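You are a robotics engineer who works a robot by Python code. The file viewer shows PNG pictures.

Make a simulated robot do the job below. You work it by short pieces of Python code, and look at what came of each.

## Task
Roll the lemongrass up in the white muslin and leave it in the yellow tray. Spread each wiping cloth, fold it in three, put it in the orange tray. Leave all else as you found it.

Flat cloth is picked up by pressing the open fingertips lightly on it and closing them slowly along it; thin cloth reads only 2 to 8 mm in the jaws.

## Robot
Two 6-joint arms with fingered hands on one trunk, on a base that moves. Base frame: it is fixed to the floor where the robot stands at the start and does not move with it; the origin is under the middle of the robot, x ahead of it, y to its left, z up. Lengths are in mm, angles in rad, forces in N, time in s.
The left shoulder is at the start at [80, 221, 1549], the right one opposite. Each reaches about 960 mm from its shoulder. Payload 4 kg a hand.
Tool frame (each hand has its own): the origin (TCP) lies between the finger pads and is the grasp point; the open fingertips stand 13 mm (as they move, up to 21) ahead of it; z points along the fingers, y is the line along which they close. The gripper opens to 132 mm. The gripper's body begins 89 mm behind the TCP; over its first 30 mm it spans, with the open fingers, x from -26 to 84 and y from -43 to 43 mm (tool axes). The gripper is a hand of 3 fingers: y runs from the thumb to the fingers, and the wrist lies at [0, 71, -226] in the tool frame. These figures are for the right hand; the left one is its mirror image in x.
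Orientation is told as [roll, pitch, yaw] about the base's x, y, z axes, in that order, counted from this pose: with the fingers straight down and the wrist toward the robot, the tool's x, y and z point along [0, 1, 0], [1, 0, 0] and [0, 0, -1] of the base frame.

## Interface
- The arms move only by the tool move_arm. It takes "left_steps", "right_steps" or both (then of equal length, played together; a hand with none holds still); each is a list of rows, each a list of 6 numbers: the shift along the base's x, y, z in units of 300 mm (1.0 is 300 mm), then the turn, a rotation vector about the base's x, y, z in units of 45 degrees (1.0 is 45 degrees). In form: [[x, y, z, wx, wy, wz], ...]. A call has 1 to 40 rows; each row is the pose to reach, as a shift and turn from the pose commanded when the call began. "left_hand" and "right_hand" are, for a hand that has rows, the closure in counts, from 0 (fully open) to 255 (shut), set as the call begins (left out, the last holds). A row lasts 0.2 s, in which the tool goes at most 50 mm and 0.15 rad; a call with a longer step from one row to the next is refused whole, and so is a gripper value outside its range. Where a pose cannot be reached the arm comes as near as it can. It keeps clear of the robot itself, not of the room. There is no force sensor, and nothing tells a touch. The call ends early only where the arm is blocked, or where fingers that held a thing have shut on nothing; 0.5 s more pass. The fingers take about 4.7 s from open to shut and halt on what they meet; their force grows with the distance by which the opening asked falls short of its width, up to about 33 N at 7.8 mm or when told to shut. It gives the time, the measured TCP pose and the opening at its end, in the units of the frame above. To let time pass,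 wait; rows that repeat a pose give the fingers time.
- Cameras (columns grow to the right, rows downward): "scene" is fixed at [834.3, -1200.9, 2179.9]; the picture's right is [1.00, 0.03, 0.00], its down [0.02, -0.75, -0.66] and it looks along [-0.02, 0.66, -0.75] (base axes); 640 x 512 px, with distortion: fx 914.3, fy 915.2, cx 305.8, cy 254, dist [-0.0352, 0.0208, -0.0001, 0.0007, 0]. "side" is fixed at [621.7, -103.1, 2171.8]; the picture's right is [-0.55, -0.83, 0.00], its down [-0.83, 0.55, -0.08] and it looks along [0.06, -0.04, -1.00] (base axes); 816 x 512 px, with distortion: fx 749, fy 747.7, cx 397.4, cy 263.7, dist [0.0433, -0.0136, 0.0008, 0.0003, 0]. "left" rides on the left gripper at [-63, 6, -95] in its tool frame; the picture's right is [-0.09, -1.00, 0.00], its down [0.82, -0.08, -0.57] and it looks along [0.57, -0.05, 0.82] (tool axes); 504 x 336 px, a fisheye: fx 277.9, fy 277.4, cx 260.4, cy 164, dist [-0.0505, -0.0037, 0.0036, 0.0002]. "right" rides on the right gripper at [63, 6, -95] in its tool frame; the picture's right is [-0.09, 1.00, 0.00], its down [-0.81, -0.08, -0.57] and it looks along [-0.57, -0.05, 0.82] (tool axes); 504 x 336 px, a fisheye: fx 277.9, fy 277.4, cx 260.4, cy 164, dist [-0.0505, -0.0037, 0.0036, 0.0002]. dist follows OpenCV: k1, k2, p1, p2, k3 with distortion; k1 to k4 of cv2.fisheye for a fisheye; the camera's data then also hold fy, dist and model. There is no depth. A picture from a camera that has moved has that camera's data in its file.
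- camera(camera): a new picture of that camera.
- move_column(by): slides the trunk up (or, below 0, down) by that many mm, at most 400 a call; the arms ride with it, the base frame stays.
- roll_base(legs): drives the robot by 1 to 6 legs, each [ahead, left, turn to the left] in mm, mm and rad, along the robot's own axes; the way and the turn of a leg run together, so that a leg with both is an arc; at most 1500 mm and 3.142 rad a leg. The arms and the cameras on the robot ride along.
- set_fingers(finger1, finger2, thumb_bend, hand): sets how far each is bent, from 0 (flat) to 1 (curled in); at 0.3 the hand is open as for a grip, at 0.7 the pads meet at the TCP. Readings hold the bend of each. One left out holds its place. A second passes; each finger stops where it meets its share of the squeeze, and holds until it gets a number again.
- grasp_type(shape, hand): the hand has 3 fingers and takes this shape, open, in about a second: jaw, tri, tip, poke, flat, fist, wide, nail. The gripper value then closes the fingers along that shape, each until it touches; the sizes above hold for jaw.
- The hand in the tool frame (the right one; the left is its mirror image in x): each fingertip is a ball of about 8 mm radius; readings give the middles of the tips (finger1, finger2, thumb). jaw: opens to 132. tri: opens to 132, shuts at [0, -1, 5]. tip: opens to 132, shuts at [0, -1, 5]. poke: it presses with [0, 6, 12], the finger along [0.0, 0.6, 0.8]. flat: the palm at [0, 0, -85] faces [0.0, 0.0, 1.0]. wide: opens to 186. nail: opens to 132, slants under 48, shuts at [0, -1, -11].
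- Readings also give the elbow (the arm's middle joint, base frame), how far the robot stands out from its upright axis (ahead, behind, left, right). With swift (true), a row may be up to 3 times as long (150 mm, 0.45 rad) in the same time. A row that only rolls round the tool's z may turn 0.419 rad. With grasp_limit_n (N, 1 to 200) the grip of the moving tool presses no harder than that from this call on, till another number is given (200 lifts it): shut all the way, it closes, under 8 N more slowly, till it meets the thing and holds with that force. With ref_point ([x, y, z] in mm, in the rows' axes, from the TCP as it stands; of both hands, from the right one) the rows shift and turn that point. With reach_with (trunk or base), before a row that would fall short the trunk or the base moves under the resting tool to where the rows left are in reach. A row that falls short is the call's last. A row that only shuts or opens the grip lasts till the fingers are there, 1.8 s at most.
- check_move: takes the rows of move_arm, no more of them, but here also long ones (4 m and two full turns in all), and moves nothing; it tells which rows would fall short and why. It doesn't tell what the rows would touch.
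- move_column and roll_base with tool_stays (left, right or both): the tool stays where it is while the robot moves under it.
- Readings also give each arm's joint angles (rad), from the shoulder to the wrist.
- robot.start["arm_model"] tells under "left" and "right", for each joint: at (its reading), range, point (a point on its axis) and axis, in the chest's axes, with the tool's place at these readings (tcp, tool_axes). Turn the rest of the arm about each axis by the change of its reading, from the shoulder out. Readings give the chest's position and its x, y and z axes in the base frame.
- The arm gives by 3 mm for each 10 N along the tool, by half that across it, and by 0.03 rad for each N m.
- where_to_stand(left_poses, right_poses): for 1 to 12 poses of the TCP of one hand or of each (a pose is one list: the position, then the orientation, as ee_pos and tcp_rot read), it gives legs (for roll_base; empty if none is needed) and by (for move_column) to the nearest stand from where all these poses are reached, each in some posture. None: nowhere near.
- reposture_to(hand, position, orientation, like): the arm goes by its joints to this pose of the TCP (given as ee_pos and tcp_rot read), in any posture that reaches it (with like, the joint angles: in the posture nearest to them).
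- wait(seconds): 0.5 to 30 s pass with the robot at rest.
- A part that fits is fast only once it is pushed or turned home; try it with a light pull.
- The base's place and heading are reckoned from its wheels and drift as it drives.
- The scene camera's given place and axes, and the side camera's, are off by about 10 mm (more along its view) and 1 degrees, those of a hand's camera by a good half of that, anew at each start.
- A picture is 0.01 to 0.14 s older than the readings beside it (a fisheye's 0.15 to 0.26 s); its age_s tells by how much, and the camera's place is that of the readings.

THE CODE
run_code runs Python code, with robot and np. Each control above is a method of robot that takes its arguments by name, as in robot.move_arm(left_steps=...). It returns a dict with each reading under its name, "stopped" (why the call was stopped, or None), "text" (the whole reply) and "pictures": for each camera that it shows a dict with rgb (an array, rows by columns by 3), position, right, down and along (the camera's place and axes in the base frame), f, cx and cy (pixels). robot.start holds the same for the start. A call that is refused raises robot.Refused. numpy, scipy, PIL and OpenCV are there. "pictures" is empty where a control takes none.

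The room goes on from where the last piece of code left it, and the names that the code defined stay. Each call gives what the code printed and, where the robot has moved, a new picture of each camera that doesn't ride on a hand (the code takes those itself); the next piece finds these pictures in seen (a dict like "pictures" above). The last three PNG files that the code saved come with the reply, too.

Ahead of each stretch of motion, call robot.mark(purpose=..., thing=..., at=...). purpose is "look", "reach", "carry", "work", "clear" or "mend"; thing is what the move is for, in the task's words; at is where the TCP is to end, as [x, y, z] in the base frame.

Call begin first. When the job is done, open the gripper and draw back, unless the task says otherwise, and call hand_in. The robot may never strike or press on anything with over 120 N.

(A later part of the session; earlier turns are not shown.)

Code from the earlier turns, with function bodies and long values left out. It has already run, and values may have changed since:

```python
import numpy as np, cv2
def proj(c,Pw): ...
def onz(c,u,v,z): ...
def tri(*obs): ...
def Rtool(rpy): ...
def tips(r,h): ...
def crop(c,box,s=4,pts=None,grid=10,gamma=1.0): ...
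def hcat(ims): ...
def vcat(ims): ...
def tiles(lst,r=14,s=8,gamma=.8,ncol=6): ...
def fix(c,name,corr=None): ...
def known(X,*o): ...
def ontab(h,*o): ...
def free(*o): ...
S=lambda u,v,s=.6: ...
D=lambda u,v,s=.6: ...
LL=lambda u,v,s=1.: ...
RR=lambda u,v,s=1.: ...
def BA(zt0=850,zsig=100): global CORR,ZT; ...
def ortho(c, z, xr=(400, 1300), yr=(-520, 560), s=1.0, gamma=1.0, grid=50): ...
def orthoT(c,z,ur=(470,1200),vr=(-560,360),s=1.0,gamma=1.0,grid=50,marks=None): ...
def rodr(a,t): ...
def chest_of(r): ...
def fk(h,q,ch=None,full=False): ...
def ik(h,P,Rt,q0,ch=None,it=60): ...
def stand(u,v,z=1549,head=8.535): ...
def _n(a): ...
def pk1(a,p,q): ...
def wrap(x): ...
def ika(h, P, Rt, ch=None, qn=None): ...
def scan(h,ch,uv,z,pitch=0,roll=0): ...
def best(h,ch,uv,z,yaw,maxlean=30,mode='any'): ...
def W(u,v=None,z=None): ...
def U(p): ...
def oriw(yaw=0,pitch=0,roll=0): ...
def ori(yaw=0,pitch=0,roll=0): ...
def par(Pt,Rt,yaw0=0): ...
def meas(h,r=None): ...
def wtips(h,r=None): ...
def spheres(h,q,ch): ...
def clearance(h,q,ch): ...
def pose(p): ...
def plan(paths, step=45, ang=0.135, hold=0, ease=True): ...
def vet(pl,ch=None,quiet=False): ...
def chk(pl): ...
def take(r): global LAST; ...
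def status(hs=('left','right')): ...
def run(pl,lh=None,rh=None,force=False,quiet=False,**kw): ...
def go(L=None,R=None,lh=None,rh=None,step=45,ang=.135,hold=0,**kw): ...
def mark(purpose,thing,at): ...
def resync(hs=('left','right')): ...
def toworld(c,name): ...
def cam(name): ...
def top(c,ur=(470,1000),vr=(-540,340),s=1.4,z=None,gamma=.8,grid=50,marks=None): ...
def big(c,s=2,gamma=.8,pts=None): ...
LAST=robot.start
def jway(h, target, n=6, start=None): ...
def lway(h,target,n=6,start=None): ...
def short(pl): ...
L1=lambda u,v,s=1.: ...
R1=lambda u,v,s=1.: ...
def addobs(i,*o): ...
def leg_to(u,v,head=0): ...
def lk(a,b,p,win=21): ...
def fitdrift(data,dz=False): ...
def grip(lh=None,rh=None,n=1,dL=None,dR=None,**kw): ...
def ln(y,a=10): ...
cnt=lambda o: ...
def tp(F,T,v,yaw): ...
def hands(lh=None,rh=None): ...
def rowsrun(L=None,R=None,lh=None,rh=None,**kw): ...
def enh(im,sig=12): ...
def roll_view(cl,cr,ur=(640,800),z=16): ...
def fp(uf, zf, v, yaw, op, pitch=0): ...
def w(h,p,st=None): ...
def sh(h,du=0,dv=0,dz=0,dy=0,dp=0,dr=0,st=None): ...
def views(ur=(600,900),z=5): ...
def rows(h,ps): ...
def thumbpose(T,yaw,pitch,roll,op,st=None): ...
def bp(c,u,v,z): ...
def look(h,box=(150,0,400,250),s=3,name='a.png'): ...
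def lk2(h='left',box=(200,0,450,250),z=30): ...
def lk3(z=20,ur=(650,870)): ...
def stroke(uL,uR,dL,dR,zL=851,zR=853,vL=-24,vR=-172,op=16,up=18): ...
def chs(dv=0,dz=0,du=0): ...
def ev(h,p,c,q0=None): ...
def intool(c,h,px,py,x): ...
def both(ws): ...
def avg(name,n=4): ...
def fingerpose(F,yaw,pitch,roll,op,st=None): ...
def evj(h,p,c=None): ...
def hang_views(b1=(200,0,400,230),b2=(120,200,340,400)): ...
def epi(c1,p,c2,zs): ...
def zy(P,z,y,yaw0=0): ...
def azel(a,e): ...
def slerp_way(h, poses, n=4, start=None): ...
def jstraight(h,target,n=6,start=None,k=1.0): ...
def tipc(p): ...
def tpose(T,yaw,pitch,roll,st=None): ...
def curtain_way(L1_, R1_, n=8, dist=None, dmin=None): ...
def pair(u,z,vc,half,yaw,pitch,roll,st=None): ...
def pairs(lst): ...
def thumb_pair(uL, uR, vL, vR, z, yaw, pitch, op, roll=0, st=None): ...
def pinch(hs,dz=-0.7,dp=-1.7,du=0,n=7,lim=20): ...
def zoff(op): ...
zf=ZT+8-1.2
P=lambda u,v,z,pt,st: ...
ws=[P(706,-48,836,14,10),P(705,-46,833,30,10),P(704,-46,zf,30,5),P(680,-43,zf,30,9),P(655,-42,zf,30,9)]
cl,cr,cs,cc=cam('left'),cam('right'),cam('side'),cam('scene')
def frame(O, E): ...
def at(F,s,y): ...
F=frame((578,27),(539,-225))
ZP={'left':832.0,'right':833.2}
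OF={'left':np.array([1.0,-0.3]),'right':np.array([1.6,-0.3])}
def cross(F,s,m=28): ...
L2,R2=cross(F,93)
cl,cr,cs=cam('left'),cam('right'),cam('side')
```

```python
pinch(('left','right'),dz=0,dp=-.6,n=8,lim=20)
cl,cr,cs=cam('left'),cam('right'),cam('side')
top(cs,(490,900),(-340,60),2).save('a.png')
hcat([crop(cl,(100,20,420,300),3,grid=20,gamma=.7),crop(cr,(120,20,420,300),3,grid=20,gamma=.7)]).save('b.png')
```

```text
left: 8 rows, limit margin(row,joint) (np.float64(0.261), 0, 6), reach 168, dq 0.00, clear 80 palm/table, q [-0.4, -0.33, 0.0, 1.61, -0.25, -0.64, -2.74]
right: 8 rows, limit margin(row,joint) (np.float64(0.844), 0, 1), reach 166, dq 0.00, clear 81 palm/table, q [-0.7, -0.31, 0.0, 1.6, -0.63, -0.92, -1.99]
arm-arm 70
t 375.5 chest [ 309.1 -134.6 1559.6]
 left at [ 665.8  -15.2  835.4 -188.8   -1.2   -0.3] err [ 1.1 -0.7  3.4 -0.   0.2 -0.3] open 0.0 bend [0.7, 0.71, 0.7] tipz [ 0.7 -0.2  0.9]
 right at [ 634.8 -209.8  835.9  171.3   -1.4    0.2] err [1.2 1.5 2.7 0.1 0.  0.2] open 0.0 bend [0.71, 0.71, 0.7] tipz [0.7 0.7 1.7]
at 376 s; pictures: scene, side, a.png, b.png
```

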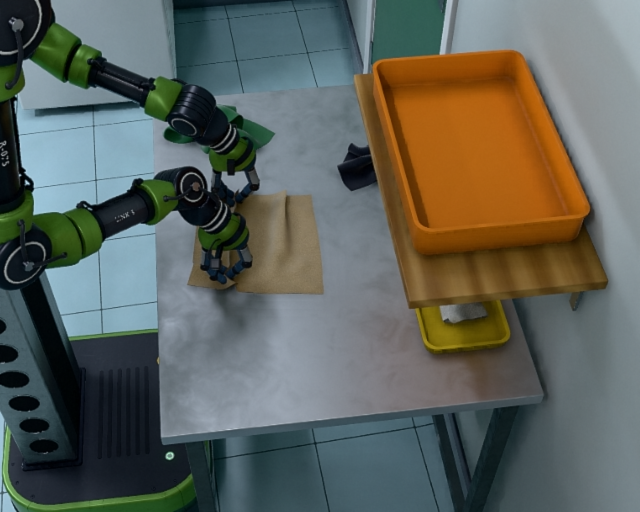

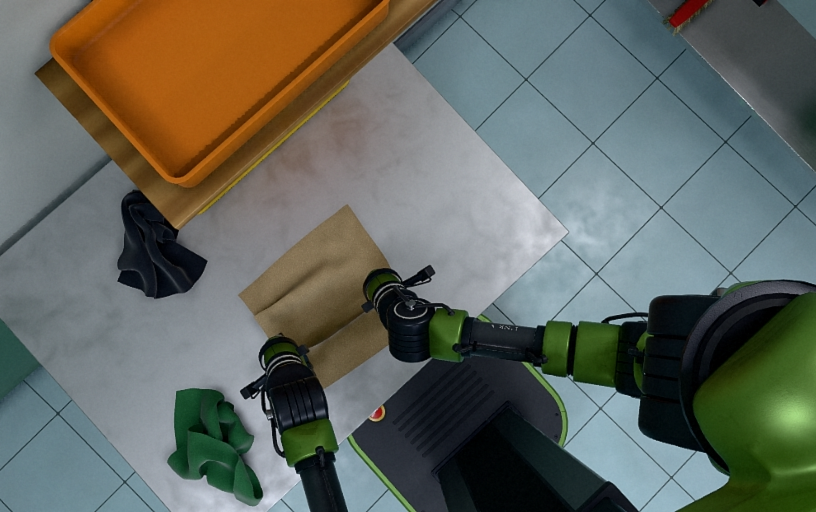

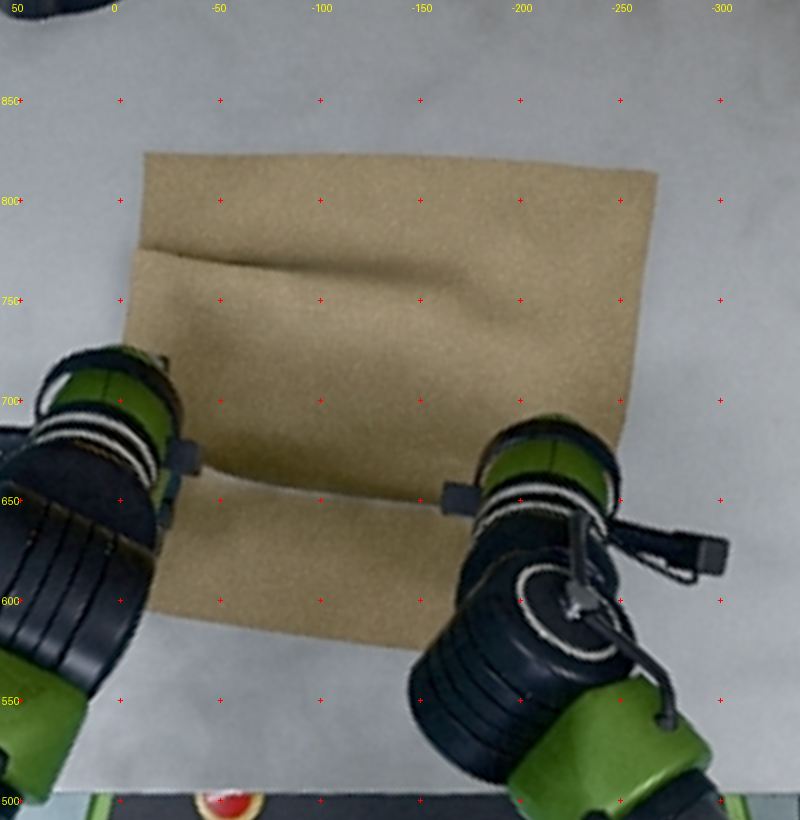

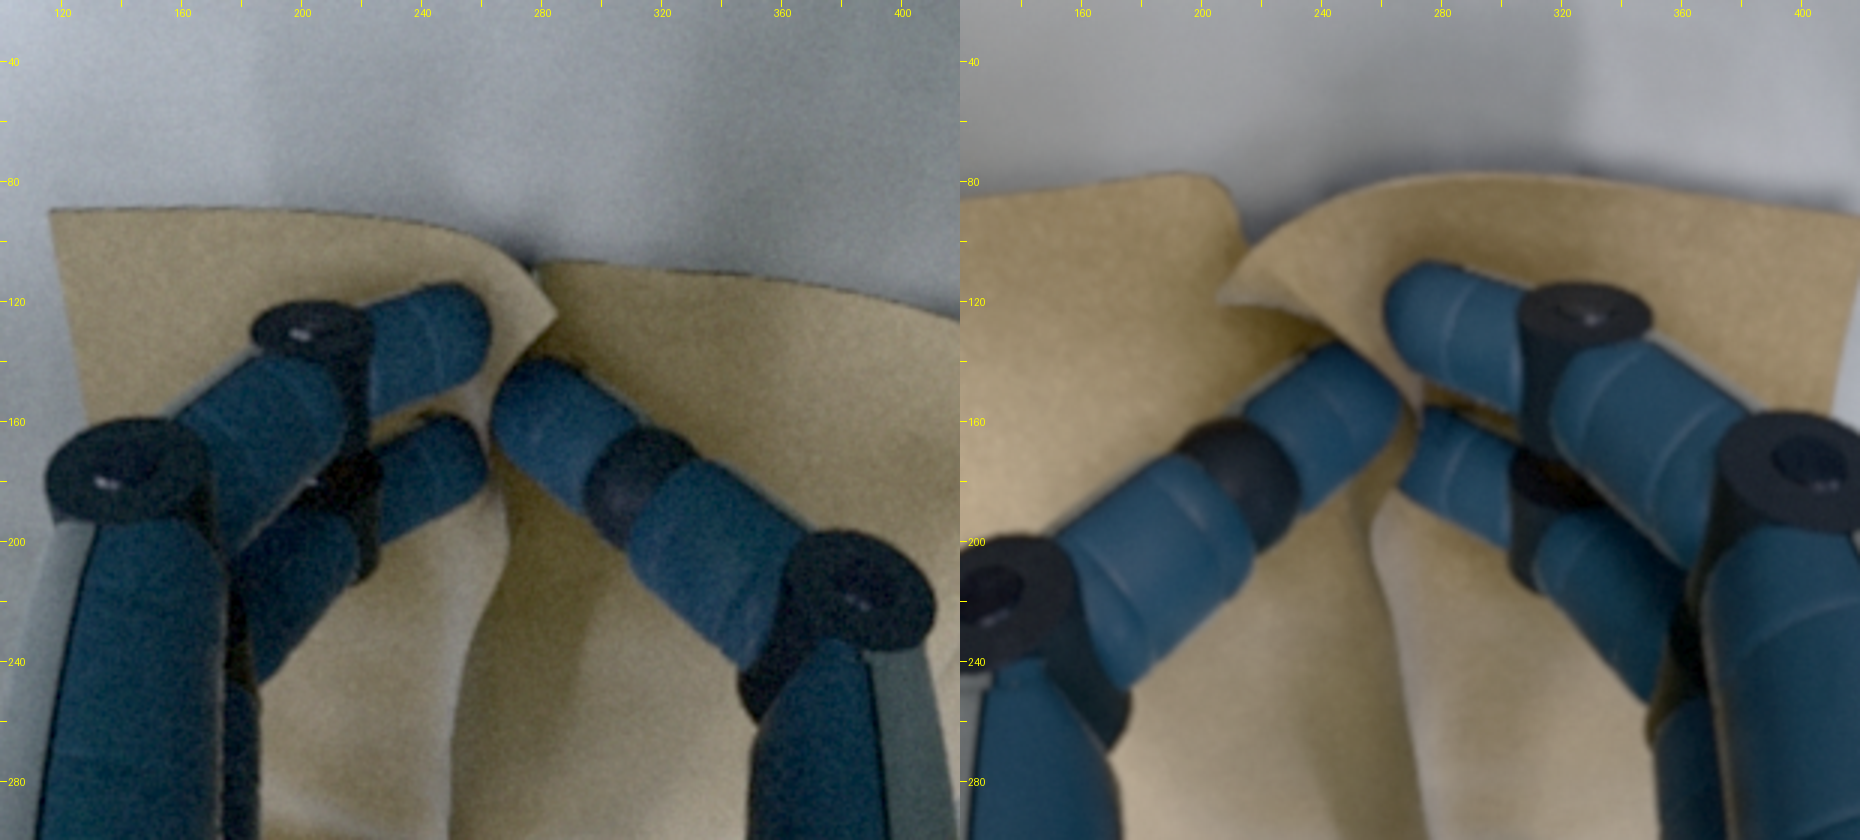

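```python
mark('work','fold the tan wiping cloth: near third underneath',(605,-229,848))
go(L=[(668,-17,852,-188,0,0),(686,-26,888,-184,0,0),(700,-32,924,-180,3,0)],R=[(642,-212,853,172,0,0),(672,-222,889,176,0,0),(699,-228,925,179,3,0)],step=17)
cl,cr,cs,cc=cam('left'),cam('right'),cam('side'),cam('scene')
hcat([top(cs,(490,900),(-340,60),2),crop(cc,(170,150,370,320),4,grid=20)]).save('a.png')
hcat([big(cl,1),big(cr,1)]).save('b.png')
```

```text
left: 7 rows, limit margin(row,joint) (np.float64(0.293), 0, 6), reach 181, dq 0.05, clear 95 palm/table, q [-0.47, -0.32, 0.0, 1.86, -0.41, -0.9, -2.52]
right: 7 rows, limit margin(row,joint) (np.float64(0.536), 6, 6), reach 178, dq 0.10, clear 96 palm/table, q [-0.51, -0.3, 0.0, 1.85, -0.44, -0.92, -2.47]
arm-arm 59
t 377.9 chest [ 310.9 -134.6 1559.5]
 left at [ 700.9  -31.9  924.4 -179.8    3.1   -0.2] err [ 0.9  0.1  0.4  0.2  0.1 -0.2] open 0.0 bend [0.71, 0.71, 0.71] tipz [90.  89.3 91.7]
 right at [ 700.8 -228.6  924.2  179.1    2.8   -0.2] err [ 1.8 -0.6 -0.8  0.1 -0.2 -0.2] open 0.0 bend [0.71, 0.71, 0.71] tipz [89.8 89.2 91.3]
at 378 s; pictures: scene, side, a.png, b.png
```

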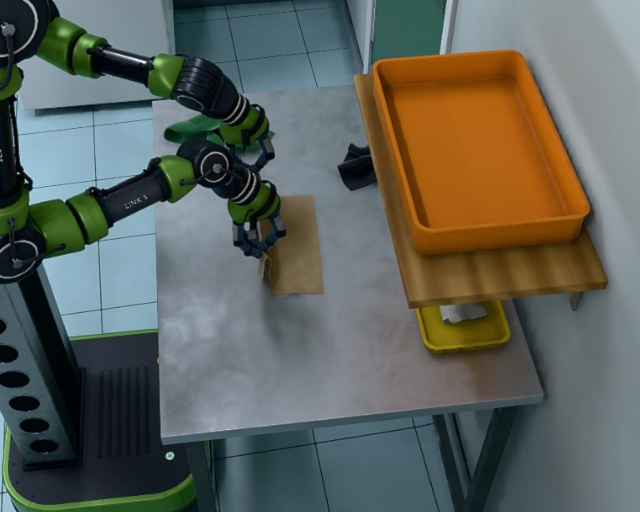

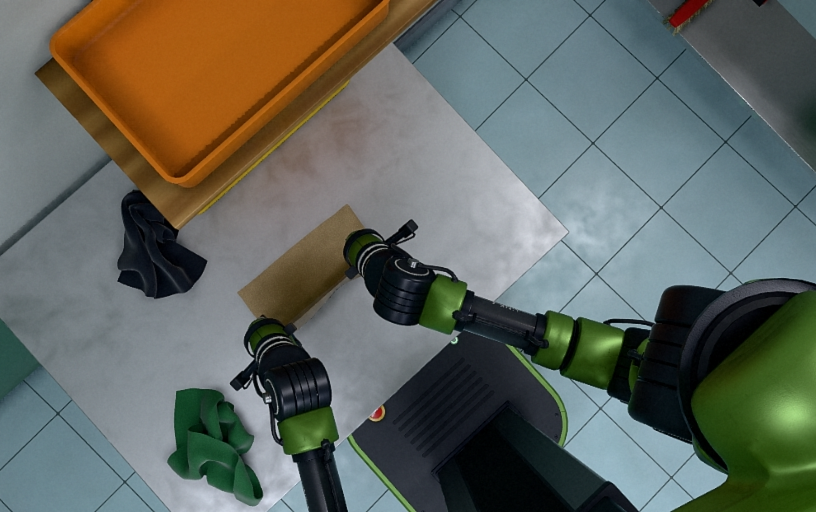

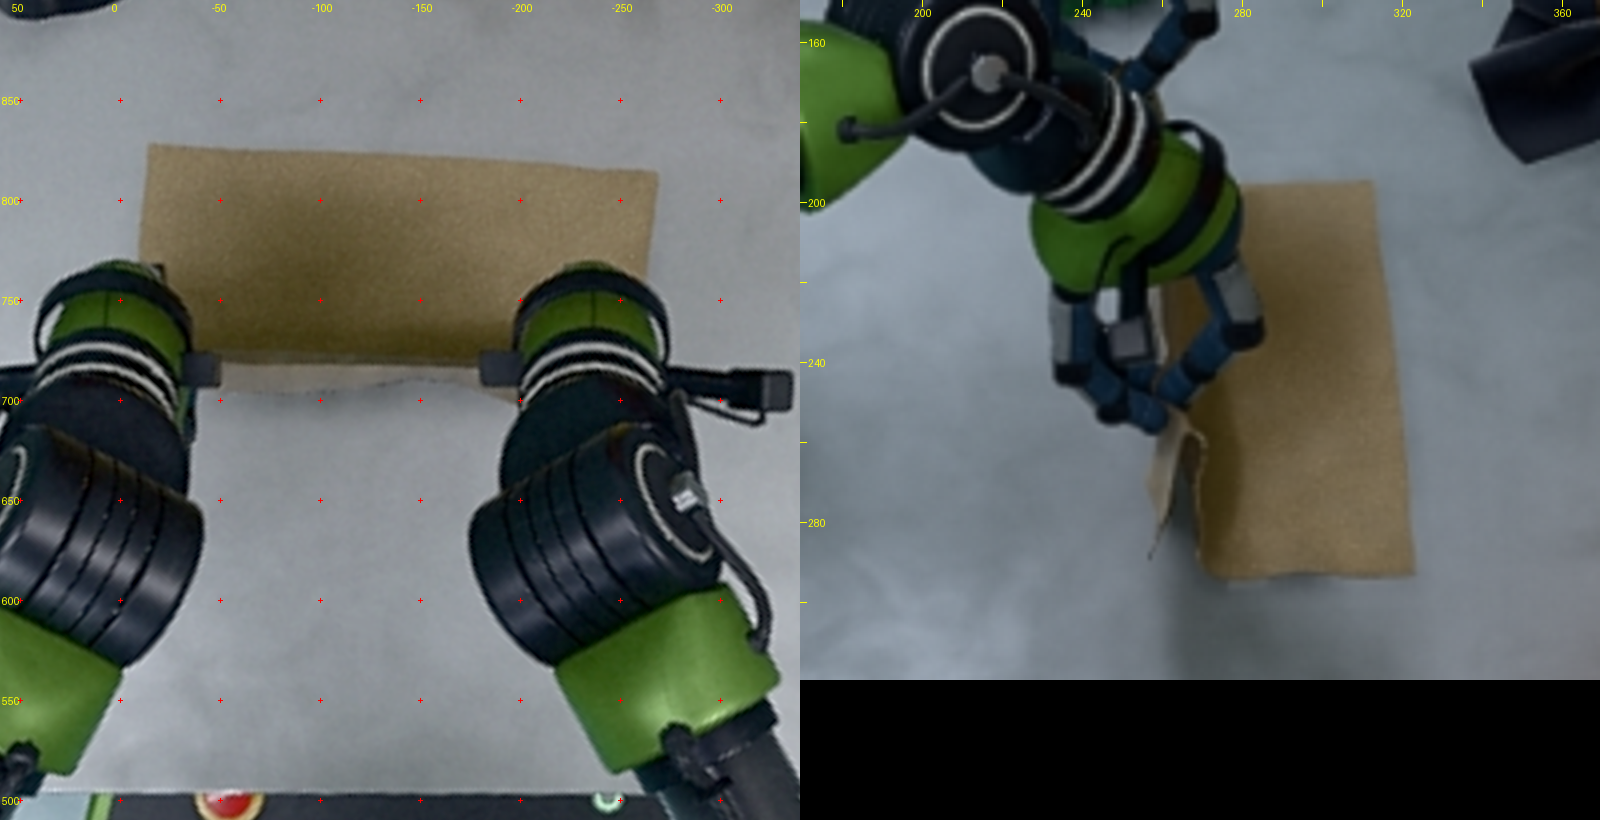

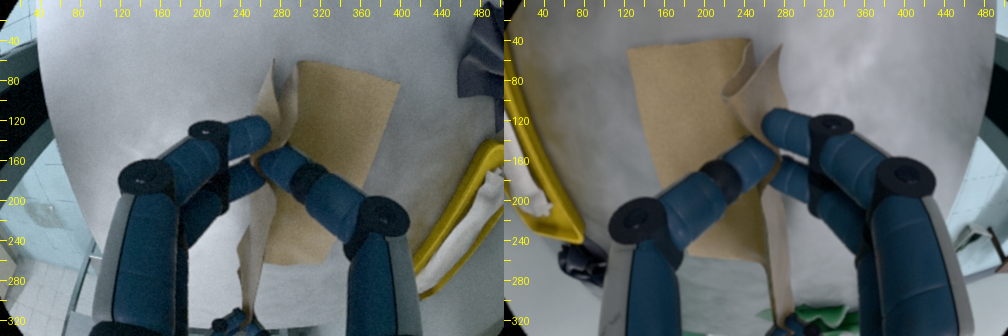

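```python
pl=plan(pairs([(686,914,-130,98,179.5,6,0),(655,882,-130,98,179.5,15,0),(624,853,-130,98,179.5,24,0),(608,843,-130,98,179.5,26,0,10)]),step=16)
run(pl,quiet=True)
mark('clear','tan wiping cloth',(590,-228,850))
pl=plan(pairs([(592,845,-130,98,179.5,17,0)]),step=3,ang=.03);print(len(pl['left']))
run(pl,lh=cnt(36),rh=cnt(36))
cl,cr,cs,cc=cam('left'),cam('right'),cam('side'),cam('scene')
hcat([top(cs,(490,900),(-340,60),2),crop(cc,(170,170,370,320),4,grid=20)]).save('a.png')
hcat([crop(cl,(160,20,480,300),3,grid=20,gamma=.7),crop(cr,(40,20,340,300),3,grid=20,gamma=.7)]).save('b.png')
```

```text
6
left: 6 rows, limit margin(row,joint) (np.float64(0.616), 5, 1), reach 169, dq 0.04, clear 85 palm/table, q [-1.04, -0.54, 0.0, 1.69, -1.14, -0.92, -1.46]
right: 6 rows, limit margin(row,joint) (np.float64(0.634), 5, 1), reach 166, dq 0.04, clear 86 palm/table, q [-1.06, -0.52, 0.0, 1.68, -1.13, -0.94, -1.46]
arm-arm 84
t 383.1 chest [ 310.1 -134.7 1559.5]
 left at [ 590.3  -32.3  850.1 -179.6   17.1   -0.3] err [-0.2 -0.3  0.3 -0.1  0.1 -0.3] open 37.5 bend [0.59, 0.59, 0.59] tipz [ 7.5  8.1 24.3]
 right at [ 591.8 -228.   849.2  179.3   17.1    0.2] err [ 1.3  0.  -0.6 -0.2  0.1  0.2] open 38.2 bend [0.59, 0.59, 0.58] tipz [ 7.3  6.6 22.8]
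at 383 s; pictures: scene, side, a.png, b.png
```

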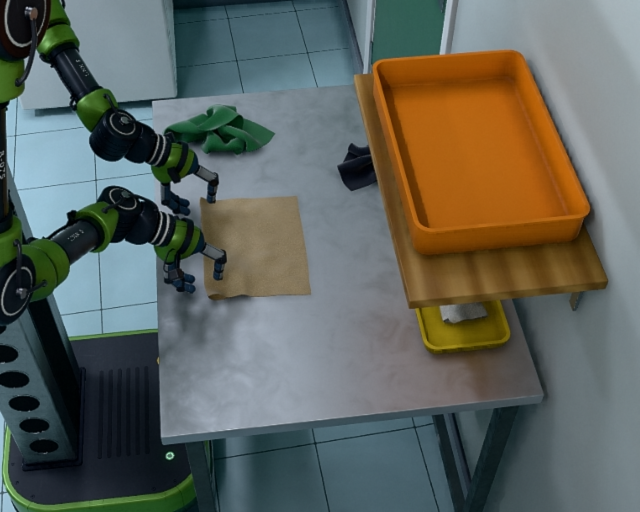

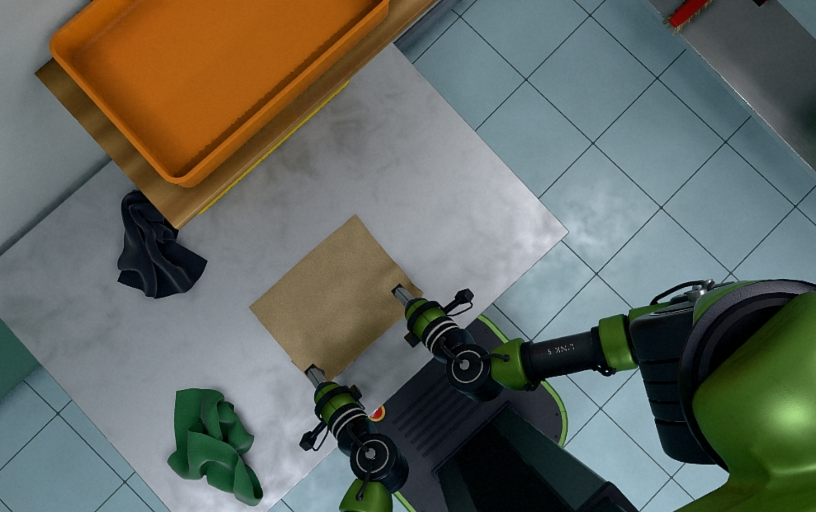

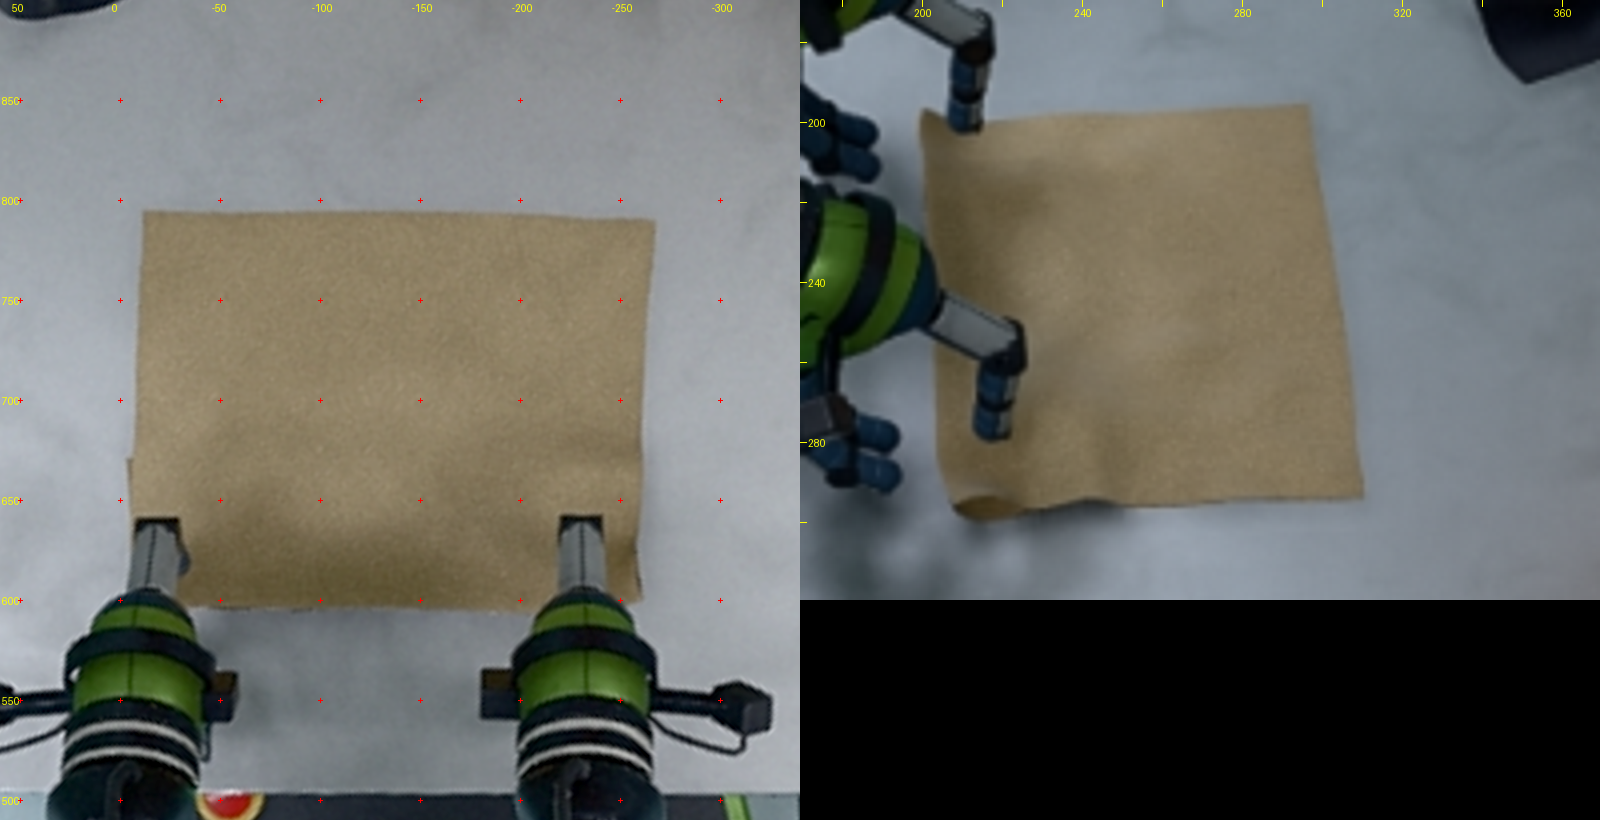

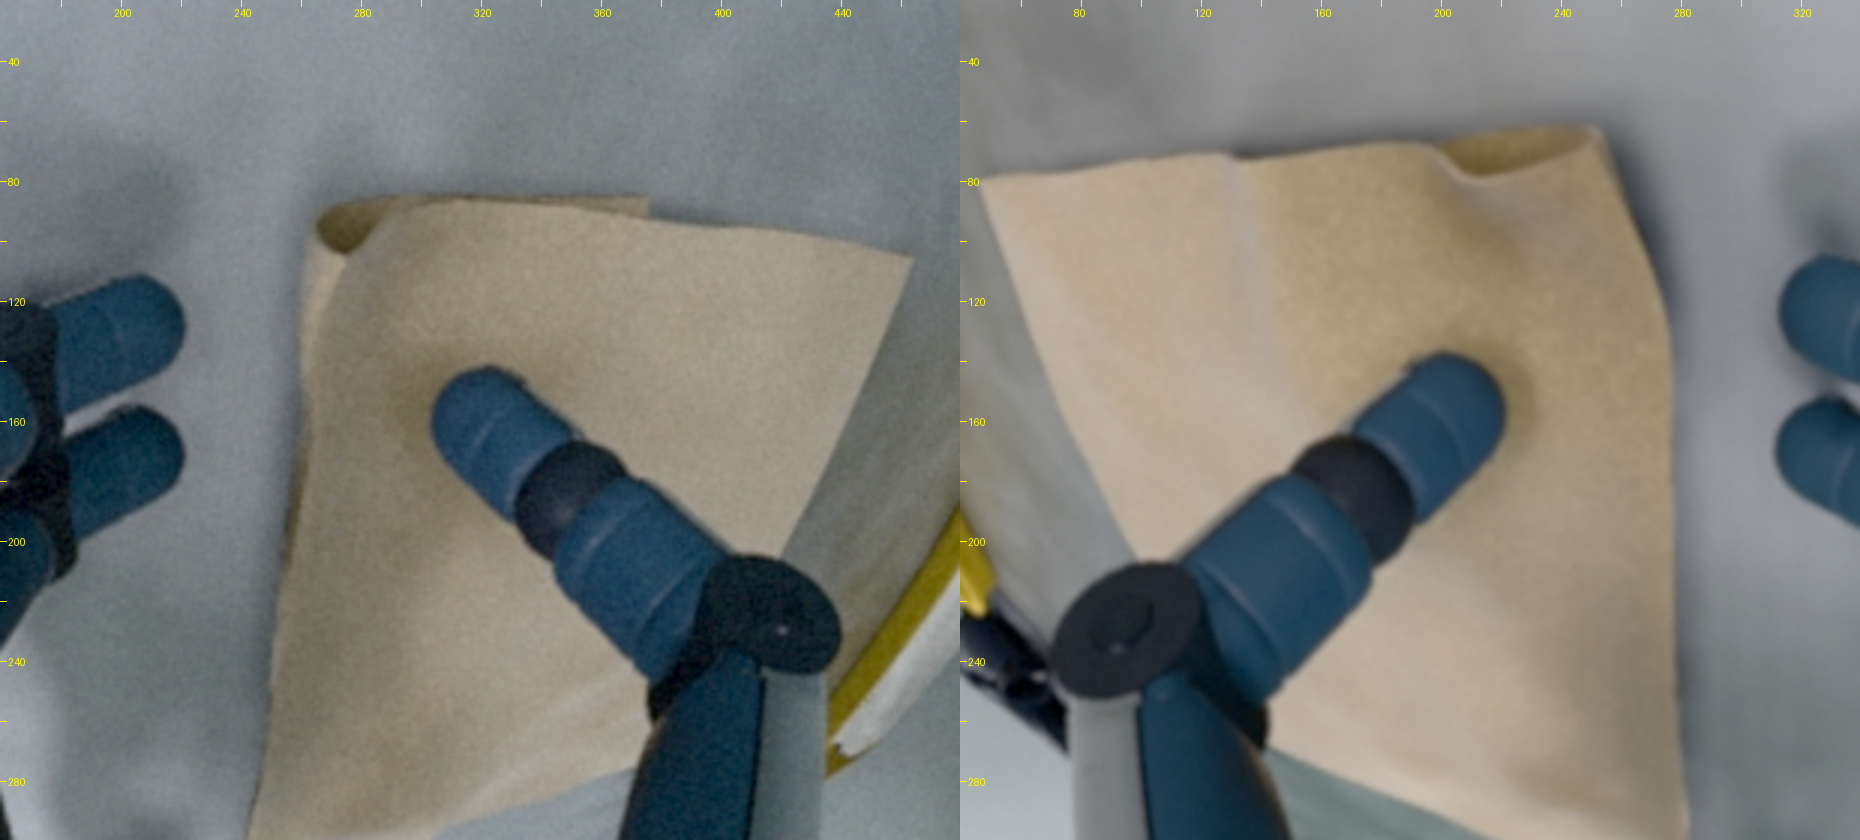

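```python
for pt in(0,-10,-15,-20,-25): print(pt,evj('right',(700,-235,848,179,pt,0)),evj('left',(700,-37,848,-181,pt,0)))
L2=np.array([697-1,-37,832.6,-181,-1.5,0]);R2=np.array([694-1.5,-235,833.8,179,-1.5,0])
mark('reach','far fold line of the tan wiping cloth',R2)
go(L=[(602,-33,868,-180,13,0,22),(660,-35,870,-181,4,0,30),(*L2[:2],848,*L2[3:],22),(*L2[:2],839,*L2[3:],9),(*L2,6)],
   R=[(602,-229,868,179.5,13,0),(658,-233,871,179,4,0),(*R2[:2],849,*R2[3:]),(*R2[:2],840,*R2[3:]),tuple(R2)],lh=cnt(34),rh=cnt(34))
pinch(('left','right'),dz=0,dp=-.5,n=8,lim=20)
cl,cr,cs=cam('left'),cam('right'),cam('side')
top(cs,(490,900),(-340,60),2).save('a.png')
hcat([crop(cl,(100,20,420,300),3,grid=20,gamma=.7),crop(cr,(120,20,420,300),3,grid=20,gamma=.7)]).save('b.png')
```

```text
0 0.57/6 0.54/6
-10 0.39/6 0.36/6
-15 0.33/6 0.30/6
-20 0.28/6 0.25/6
-25 0.24/6 0.21/6
left: 8 rows, limit margin(row,joint) (np.float64(0.515), 5, 6), reach 150, dq 0.31, clear 81 palm/table, q [-0.46, -0.22, 0.0, 1.53, -0.41, -0.73, -2.46]
right: 8 rows, limit margin(row,joint) (np.float64(0.558), 5, 6), reach 153, dq 0.29, clear 82 palm/table, q [-0.47, -0.23, 0.0, 1.54, -0.44, -0.74, -2.42]
arm-arm 63
t 385.1 chest [ 309.5 -134.7 1559.9]
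 left at [ 696.3  -37.1  835.1 -181.    -1.5   -0.1] err [ 0.3 -0.1  2.5 -0.   0.  -0.1] open 35.4 bend [0.6, 0.6, 0.59] tipz [0.5 1.5 0.1]
 right at [ 695.5 -235.7  835.7  179.2   -1.4    0. ] err [ 3.  -0.7  1.9  0.2  0.1  0. ] open 33.6 bend [0.6, 0.6, 0.6] tipz [1.8 1.5 1.1]
left: 8 rows, limit margin(row,joint) (np.float64(0.525), 0, 6), reach 149, dq 0.00, clear 81 palm/table, q [-0.46, -0.22, 0.0, 1.52, -0.4, -0.74, -2.48]
right: 8 rows, limit margin(row,joint) (np.float64(0.568), 0, 6), reach 152, dq 0.00, clear 82 palm/table, q [-0.46, -0.23, 0.0, 1.53, -0.42, -0.75, -2.43]
arm-arm 63
t 387.2 chest [ 309.4 -134.8 1559.5]
 left at [ 696.7  -37.8  836.2 -181.    -1.9   -0.1] err [ 0.7 -0.8  3.6 -0.   0.1 -0.1] open 0.0 bend [0.7, 0.7, 0.7] tipz [0.1 1.  1.3]
 right at [ 695.1 -234.6  835.5  179.2   -2.     0.3] err [ 2.6  0.4  1.7  0.2 -0.   0.3] open 0.0 bend [0.71, 0.71, 0.69] tipz [0.8 0.6 1.2]
at 388 s; pictures: scene, side, a.png, b.png
```

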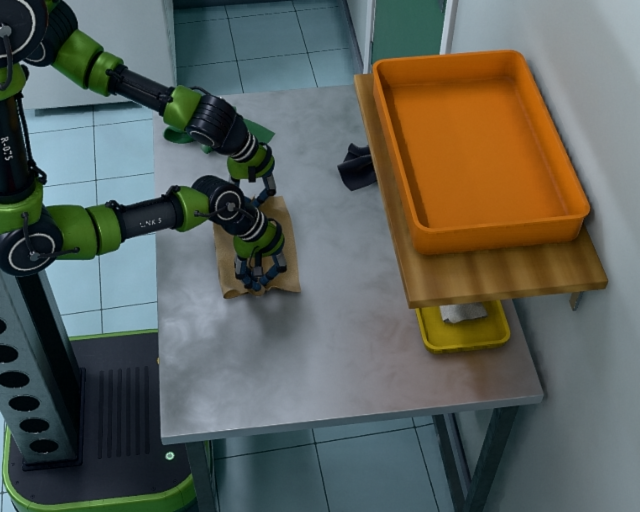

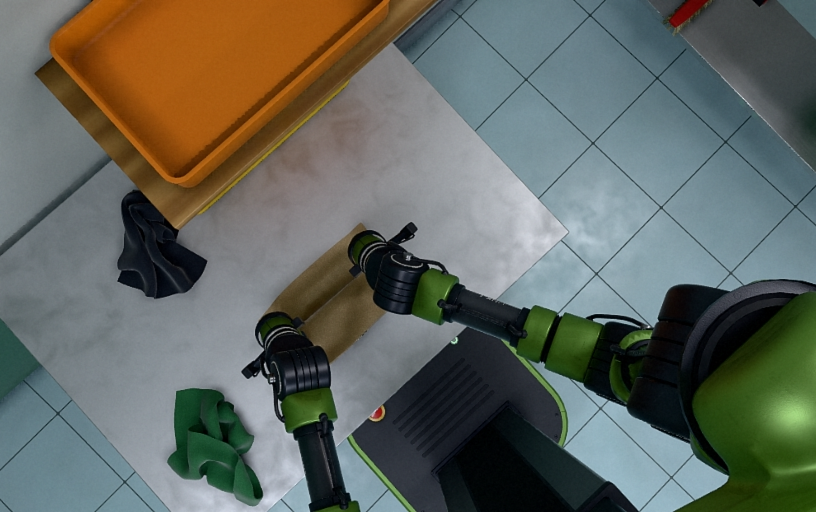

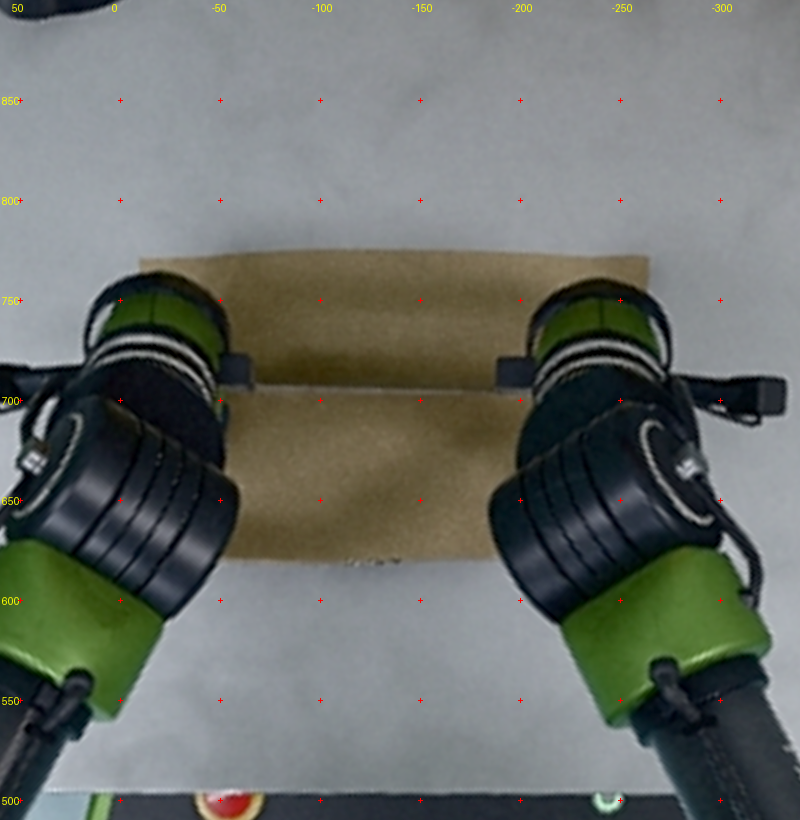

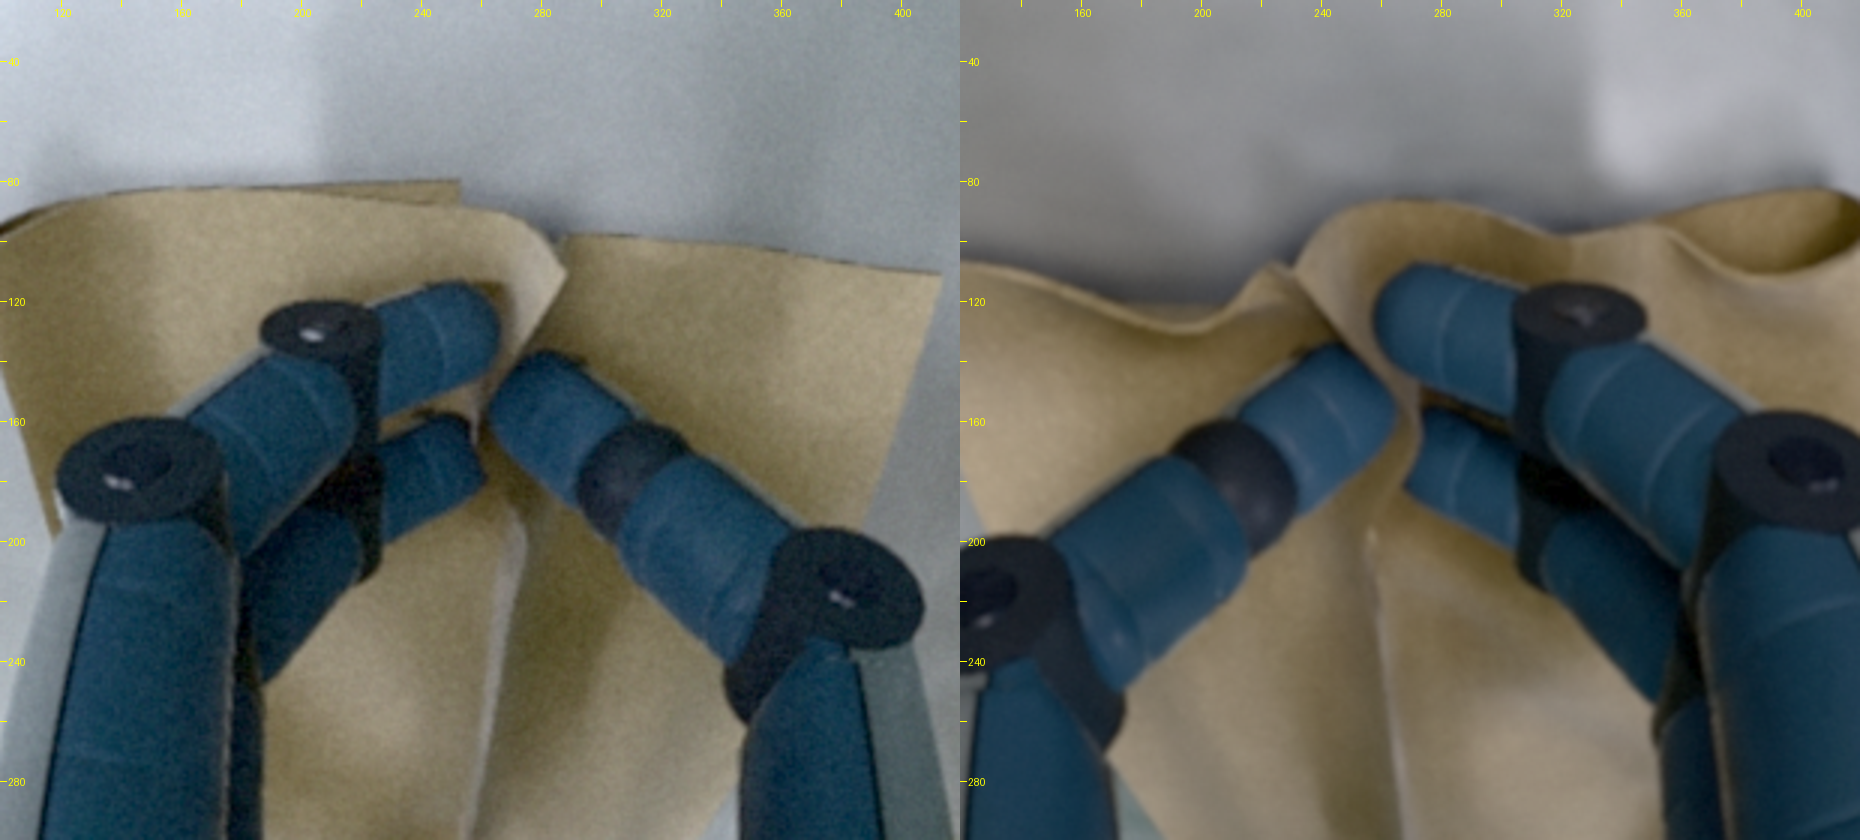

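```python
mark('work','fold the tan wiping cloth: far third inside',(708,-235,852))
pl=plan(pairs([(693,846,-136.3,98.5,179.6,-1,0),(679,877,-136,98.5,179.6,0,0),(658,904,-136,98.5,179.6,0,0),(638,921,-136,98.5,179.6,0,0)]),step=15)
run(pl)
cl,cr,cs,cc=cam('left'),cam('right'),cam('side'),cam('scene')
hcat([top(cs,(490,900),(-340,60),2),crop(cc,(170,150,370,320),4,grid=20)]).save('a.png')
hcat([crop(cl,(160,0,400,280),3,grid=20,gamma=.7),crop(cr,(140,0,380,280),3,grid=20,gamma=.7)]).save('b.png')
```

```text
left: 8 rows, limit margin(row,joint) (np.float64(0.561), 0, 6), reach 163, dq 0.06, clear 95 palm/table, q [-0.6, -0.42, 0.0, 1.96, -0.46, -0.98, -2.38]
right: 8 rows, limit margin(row,joint) (np.float64(0.541), 1, 6), reach 164, dq 0.06, clear 95 palm/table, q [-0.59, -0.43, 0.0, 1.96, -0.45, -0.97, -2.4]
arm-arm 61
t 389.8 chest [ 310.2 -134.8 1559.5]
 left at [ 639.   -38.5  927.  -179.7    0.1   -0.1] err [ 1.  -1.   1.  -0.1  0.1 -0.1] open 0.0 bend [0.71, 0.71, 0.7] tipz [93.  92.5 92.8]
 right at [ 639.5 -234.4  925.2  179.9   -0.2    0. ] err [ 1.5  0.1 -0.8  0.3 -0.2  0. ] open 0.0 bend [0.72, 0.71, 0.71] tipz [90.4 89.8 92.2]
at 390 s; pictures: scene, side, a.png, b.png
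```

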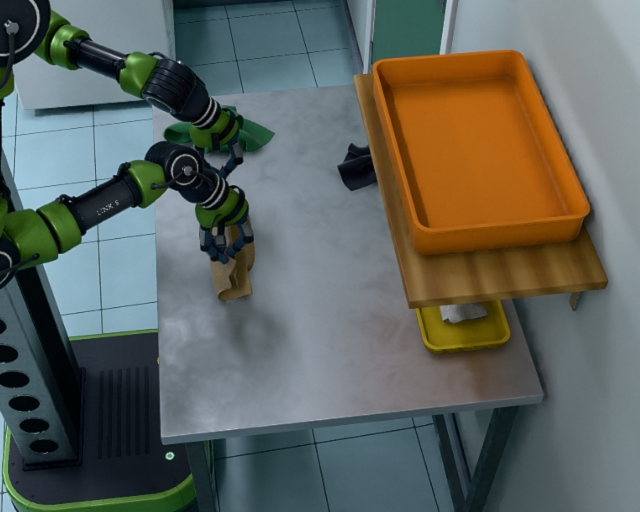

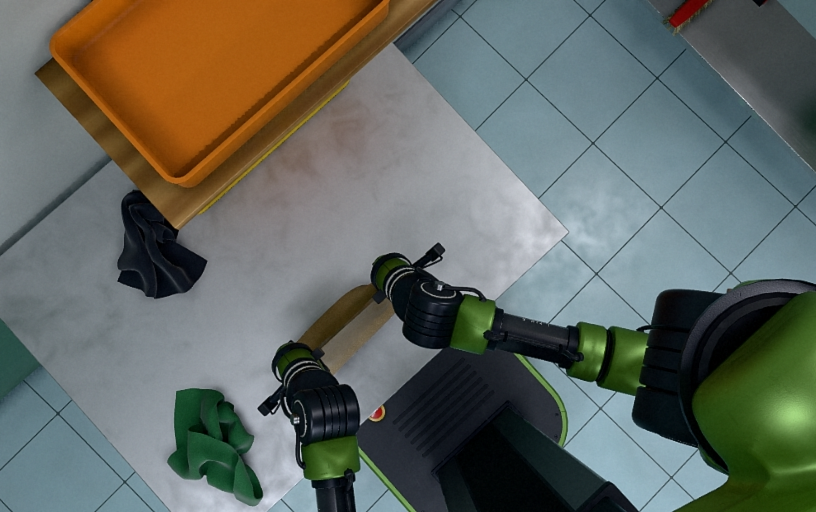

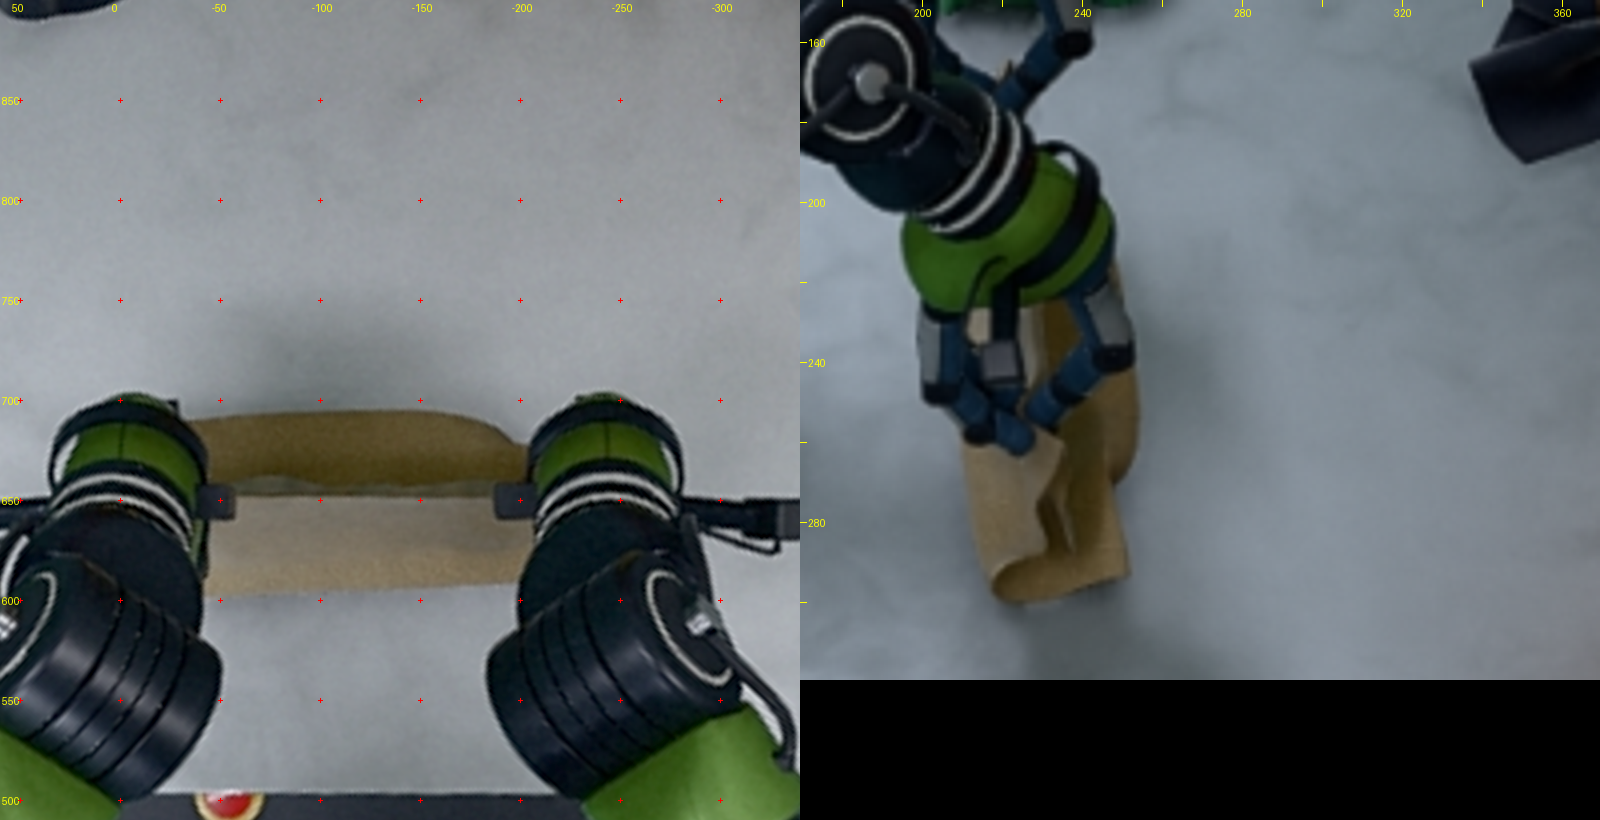

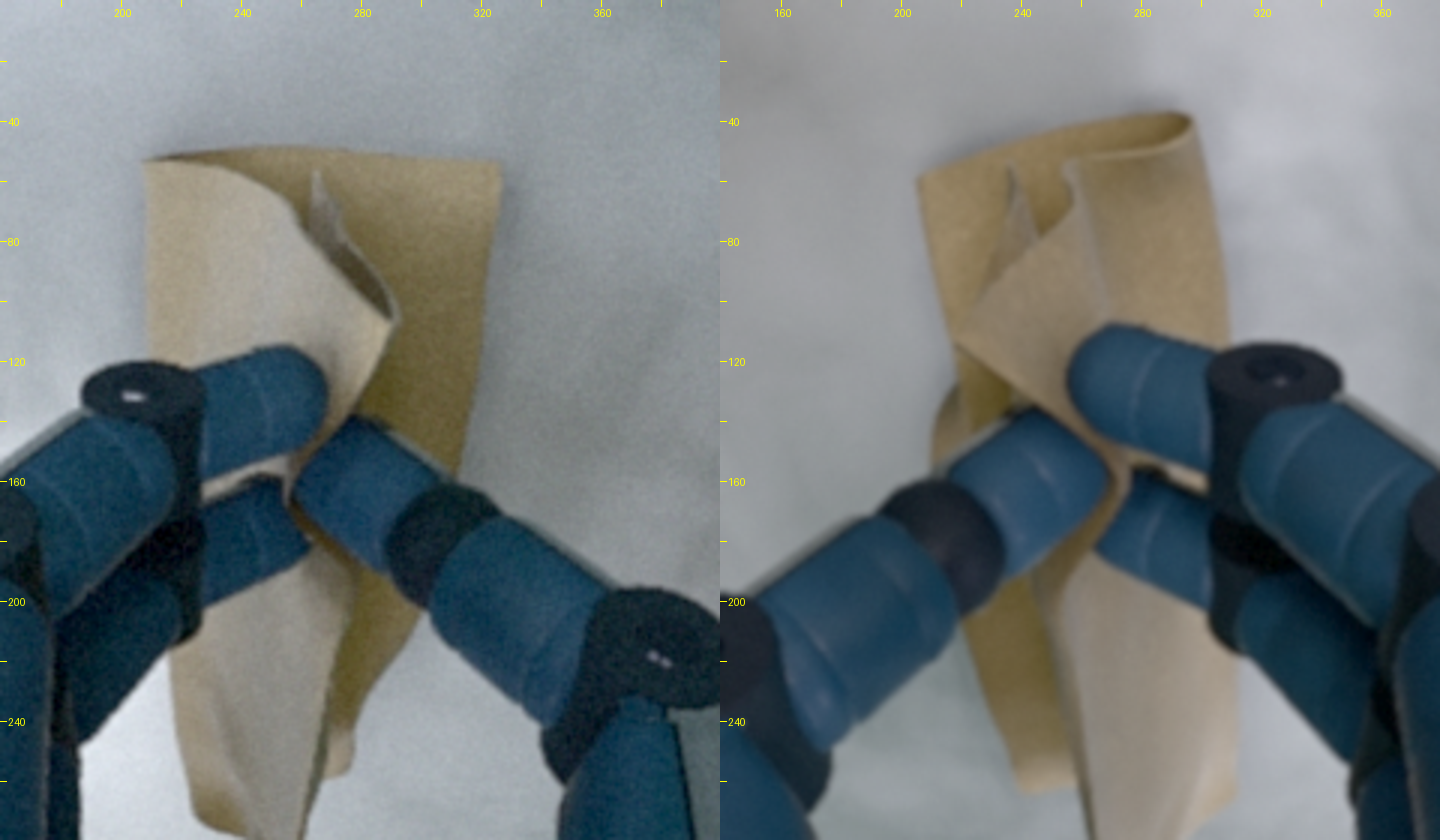

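```python
cc=avg('scene',6);cr=avg('right',4);cs=avg('side',6)
hcat([enh(crop(cc,(200,225,275,310),10,grid=10)),enh(crop(cr,(190,25,320,195),5,grid=10,gamma=.7))]).save('a.png')
print('A right corner',onz(cr,205,59,ZT+2),onz(cc,252,293,ZT+2),'fold',tri((cr,296,40),(cc,217.5,296)))
print('B right corner',tri((cr,236,55),(cc,238,288.5)))
print('A left corner',onz(cl,327,54,ZT+2),'fold',onz(cl,207,53,ZT+8),[onz(cl,265,57,ZT+z) for z in(3,10,20)])
```

```text
A right corner [ 680.8 -256.3  823.9] [ 680.8 -253.4  823.9] fold (array([ 617.1, -267.5,  843.4]), [0.2, 0.2])
B right corner (array([ 655.1, -262.4,  852.9]), [0.5, 0.5])
A left corner [686.8  -8.5 823.9] fold [598.4 -15.7 829.9] [array([640.7, -17.1, 824.9]), array([640.4, -15.5, 831.9]), array([639.9, -13.2, 841.9])]
at 391 s; pictures: a.png
```

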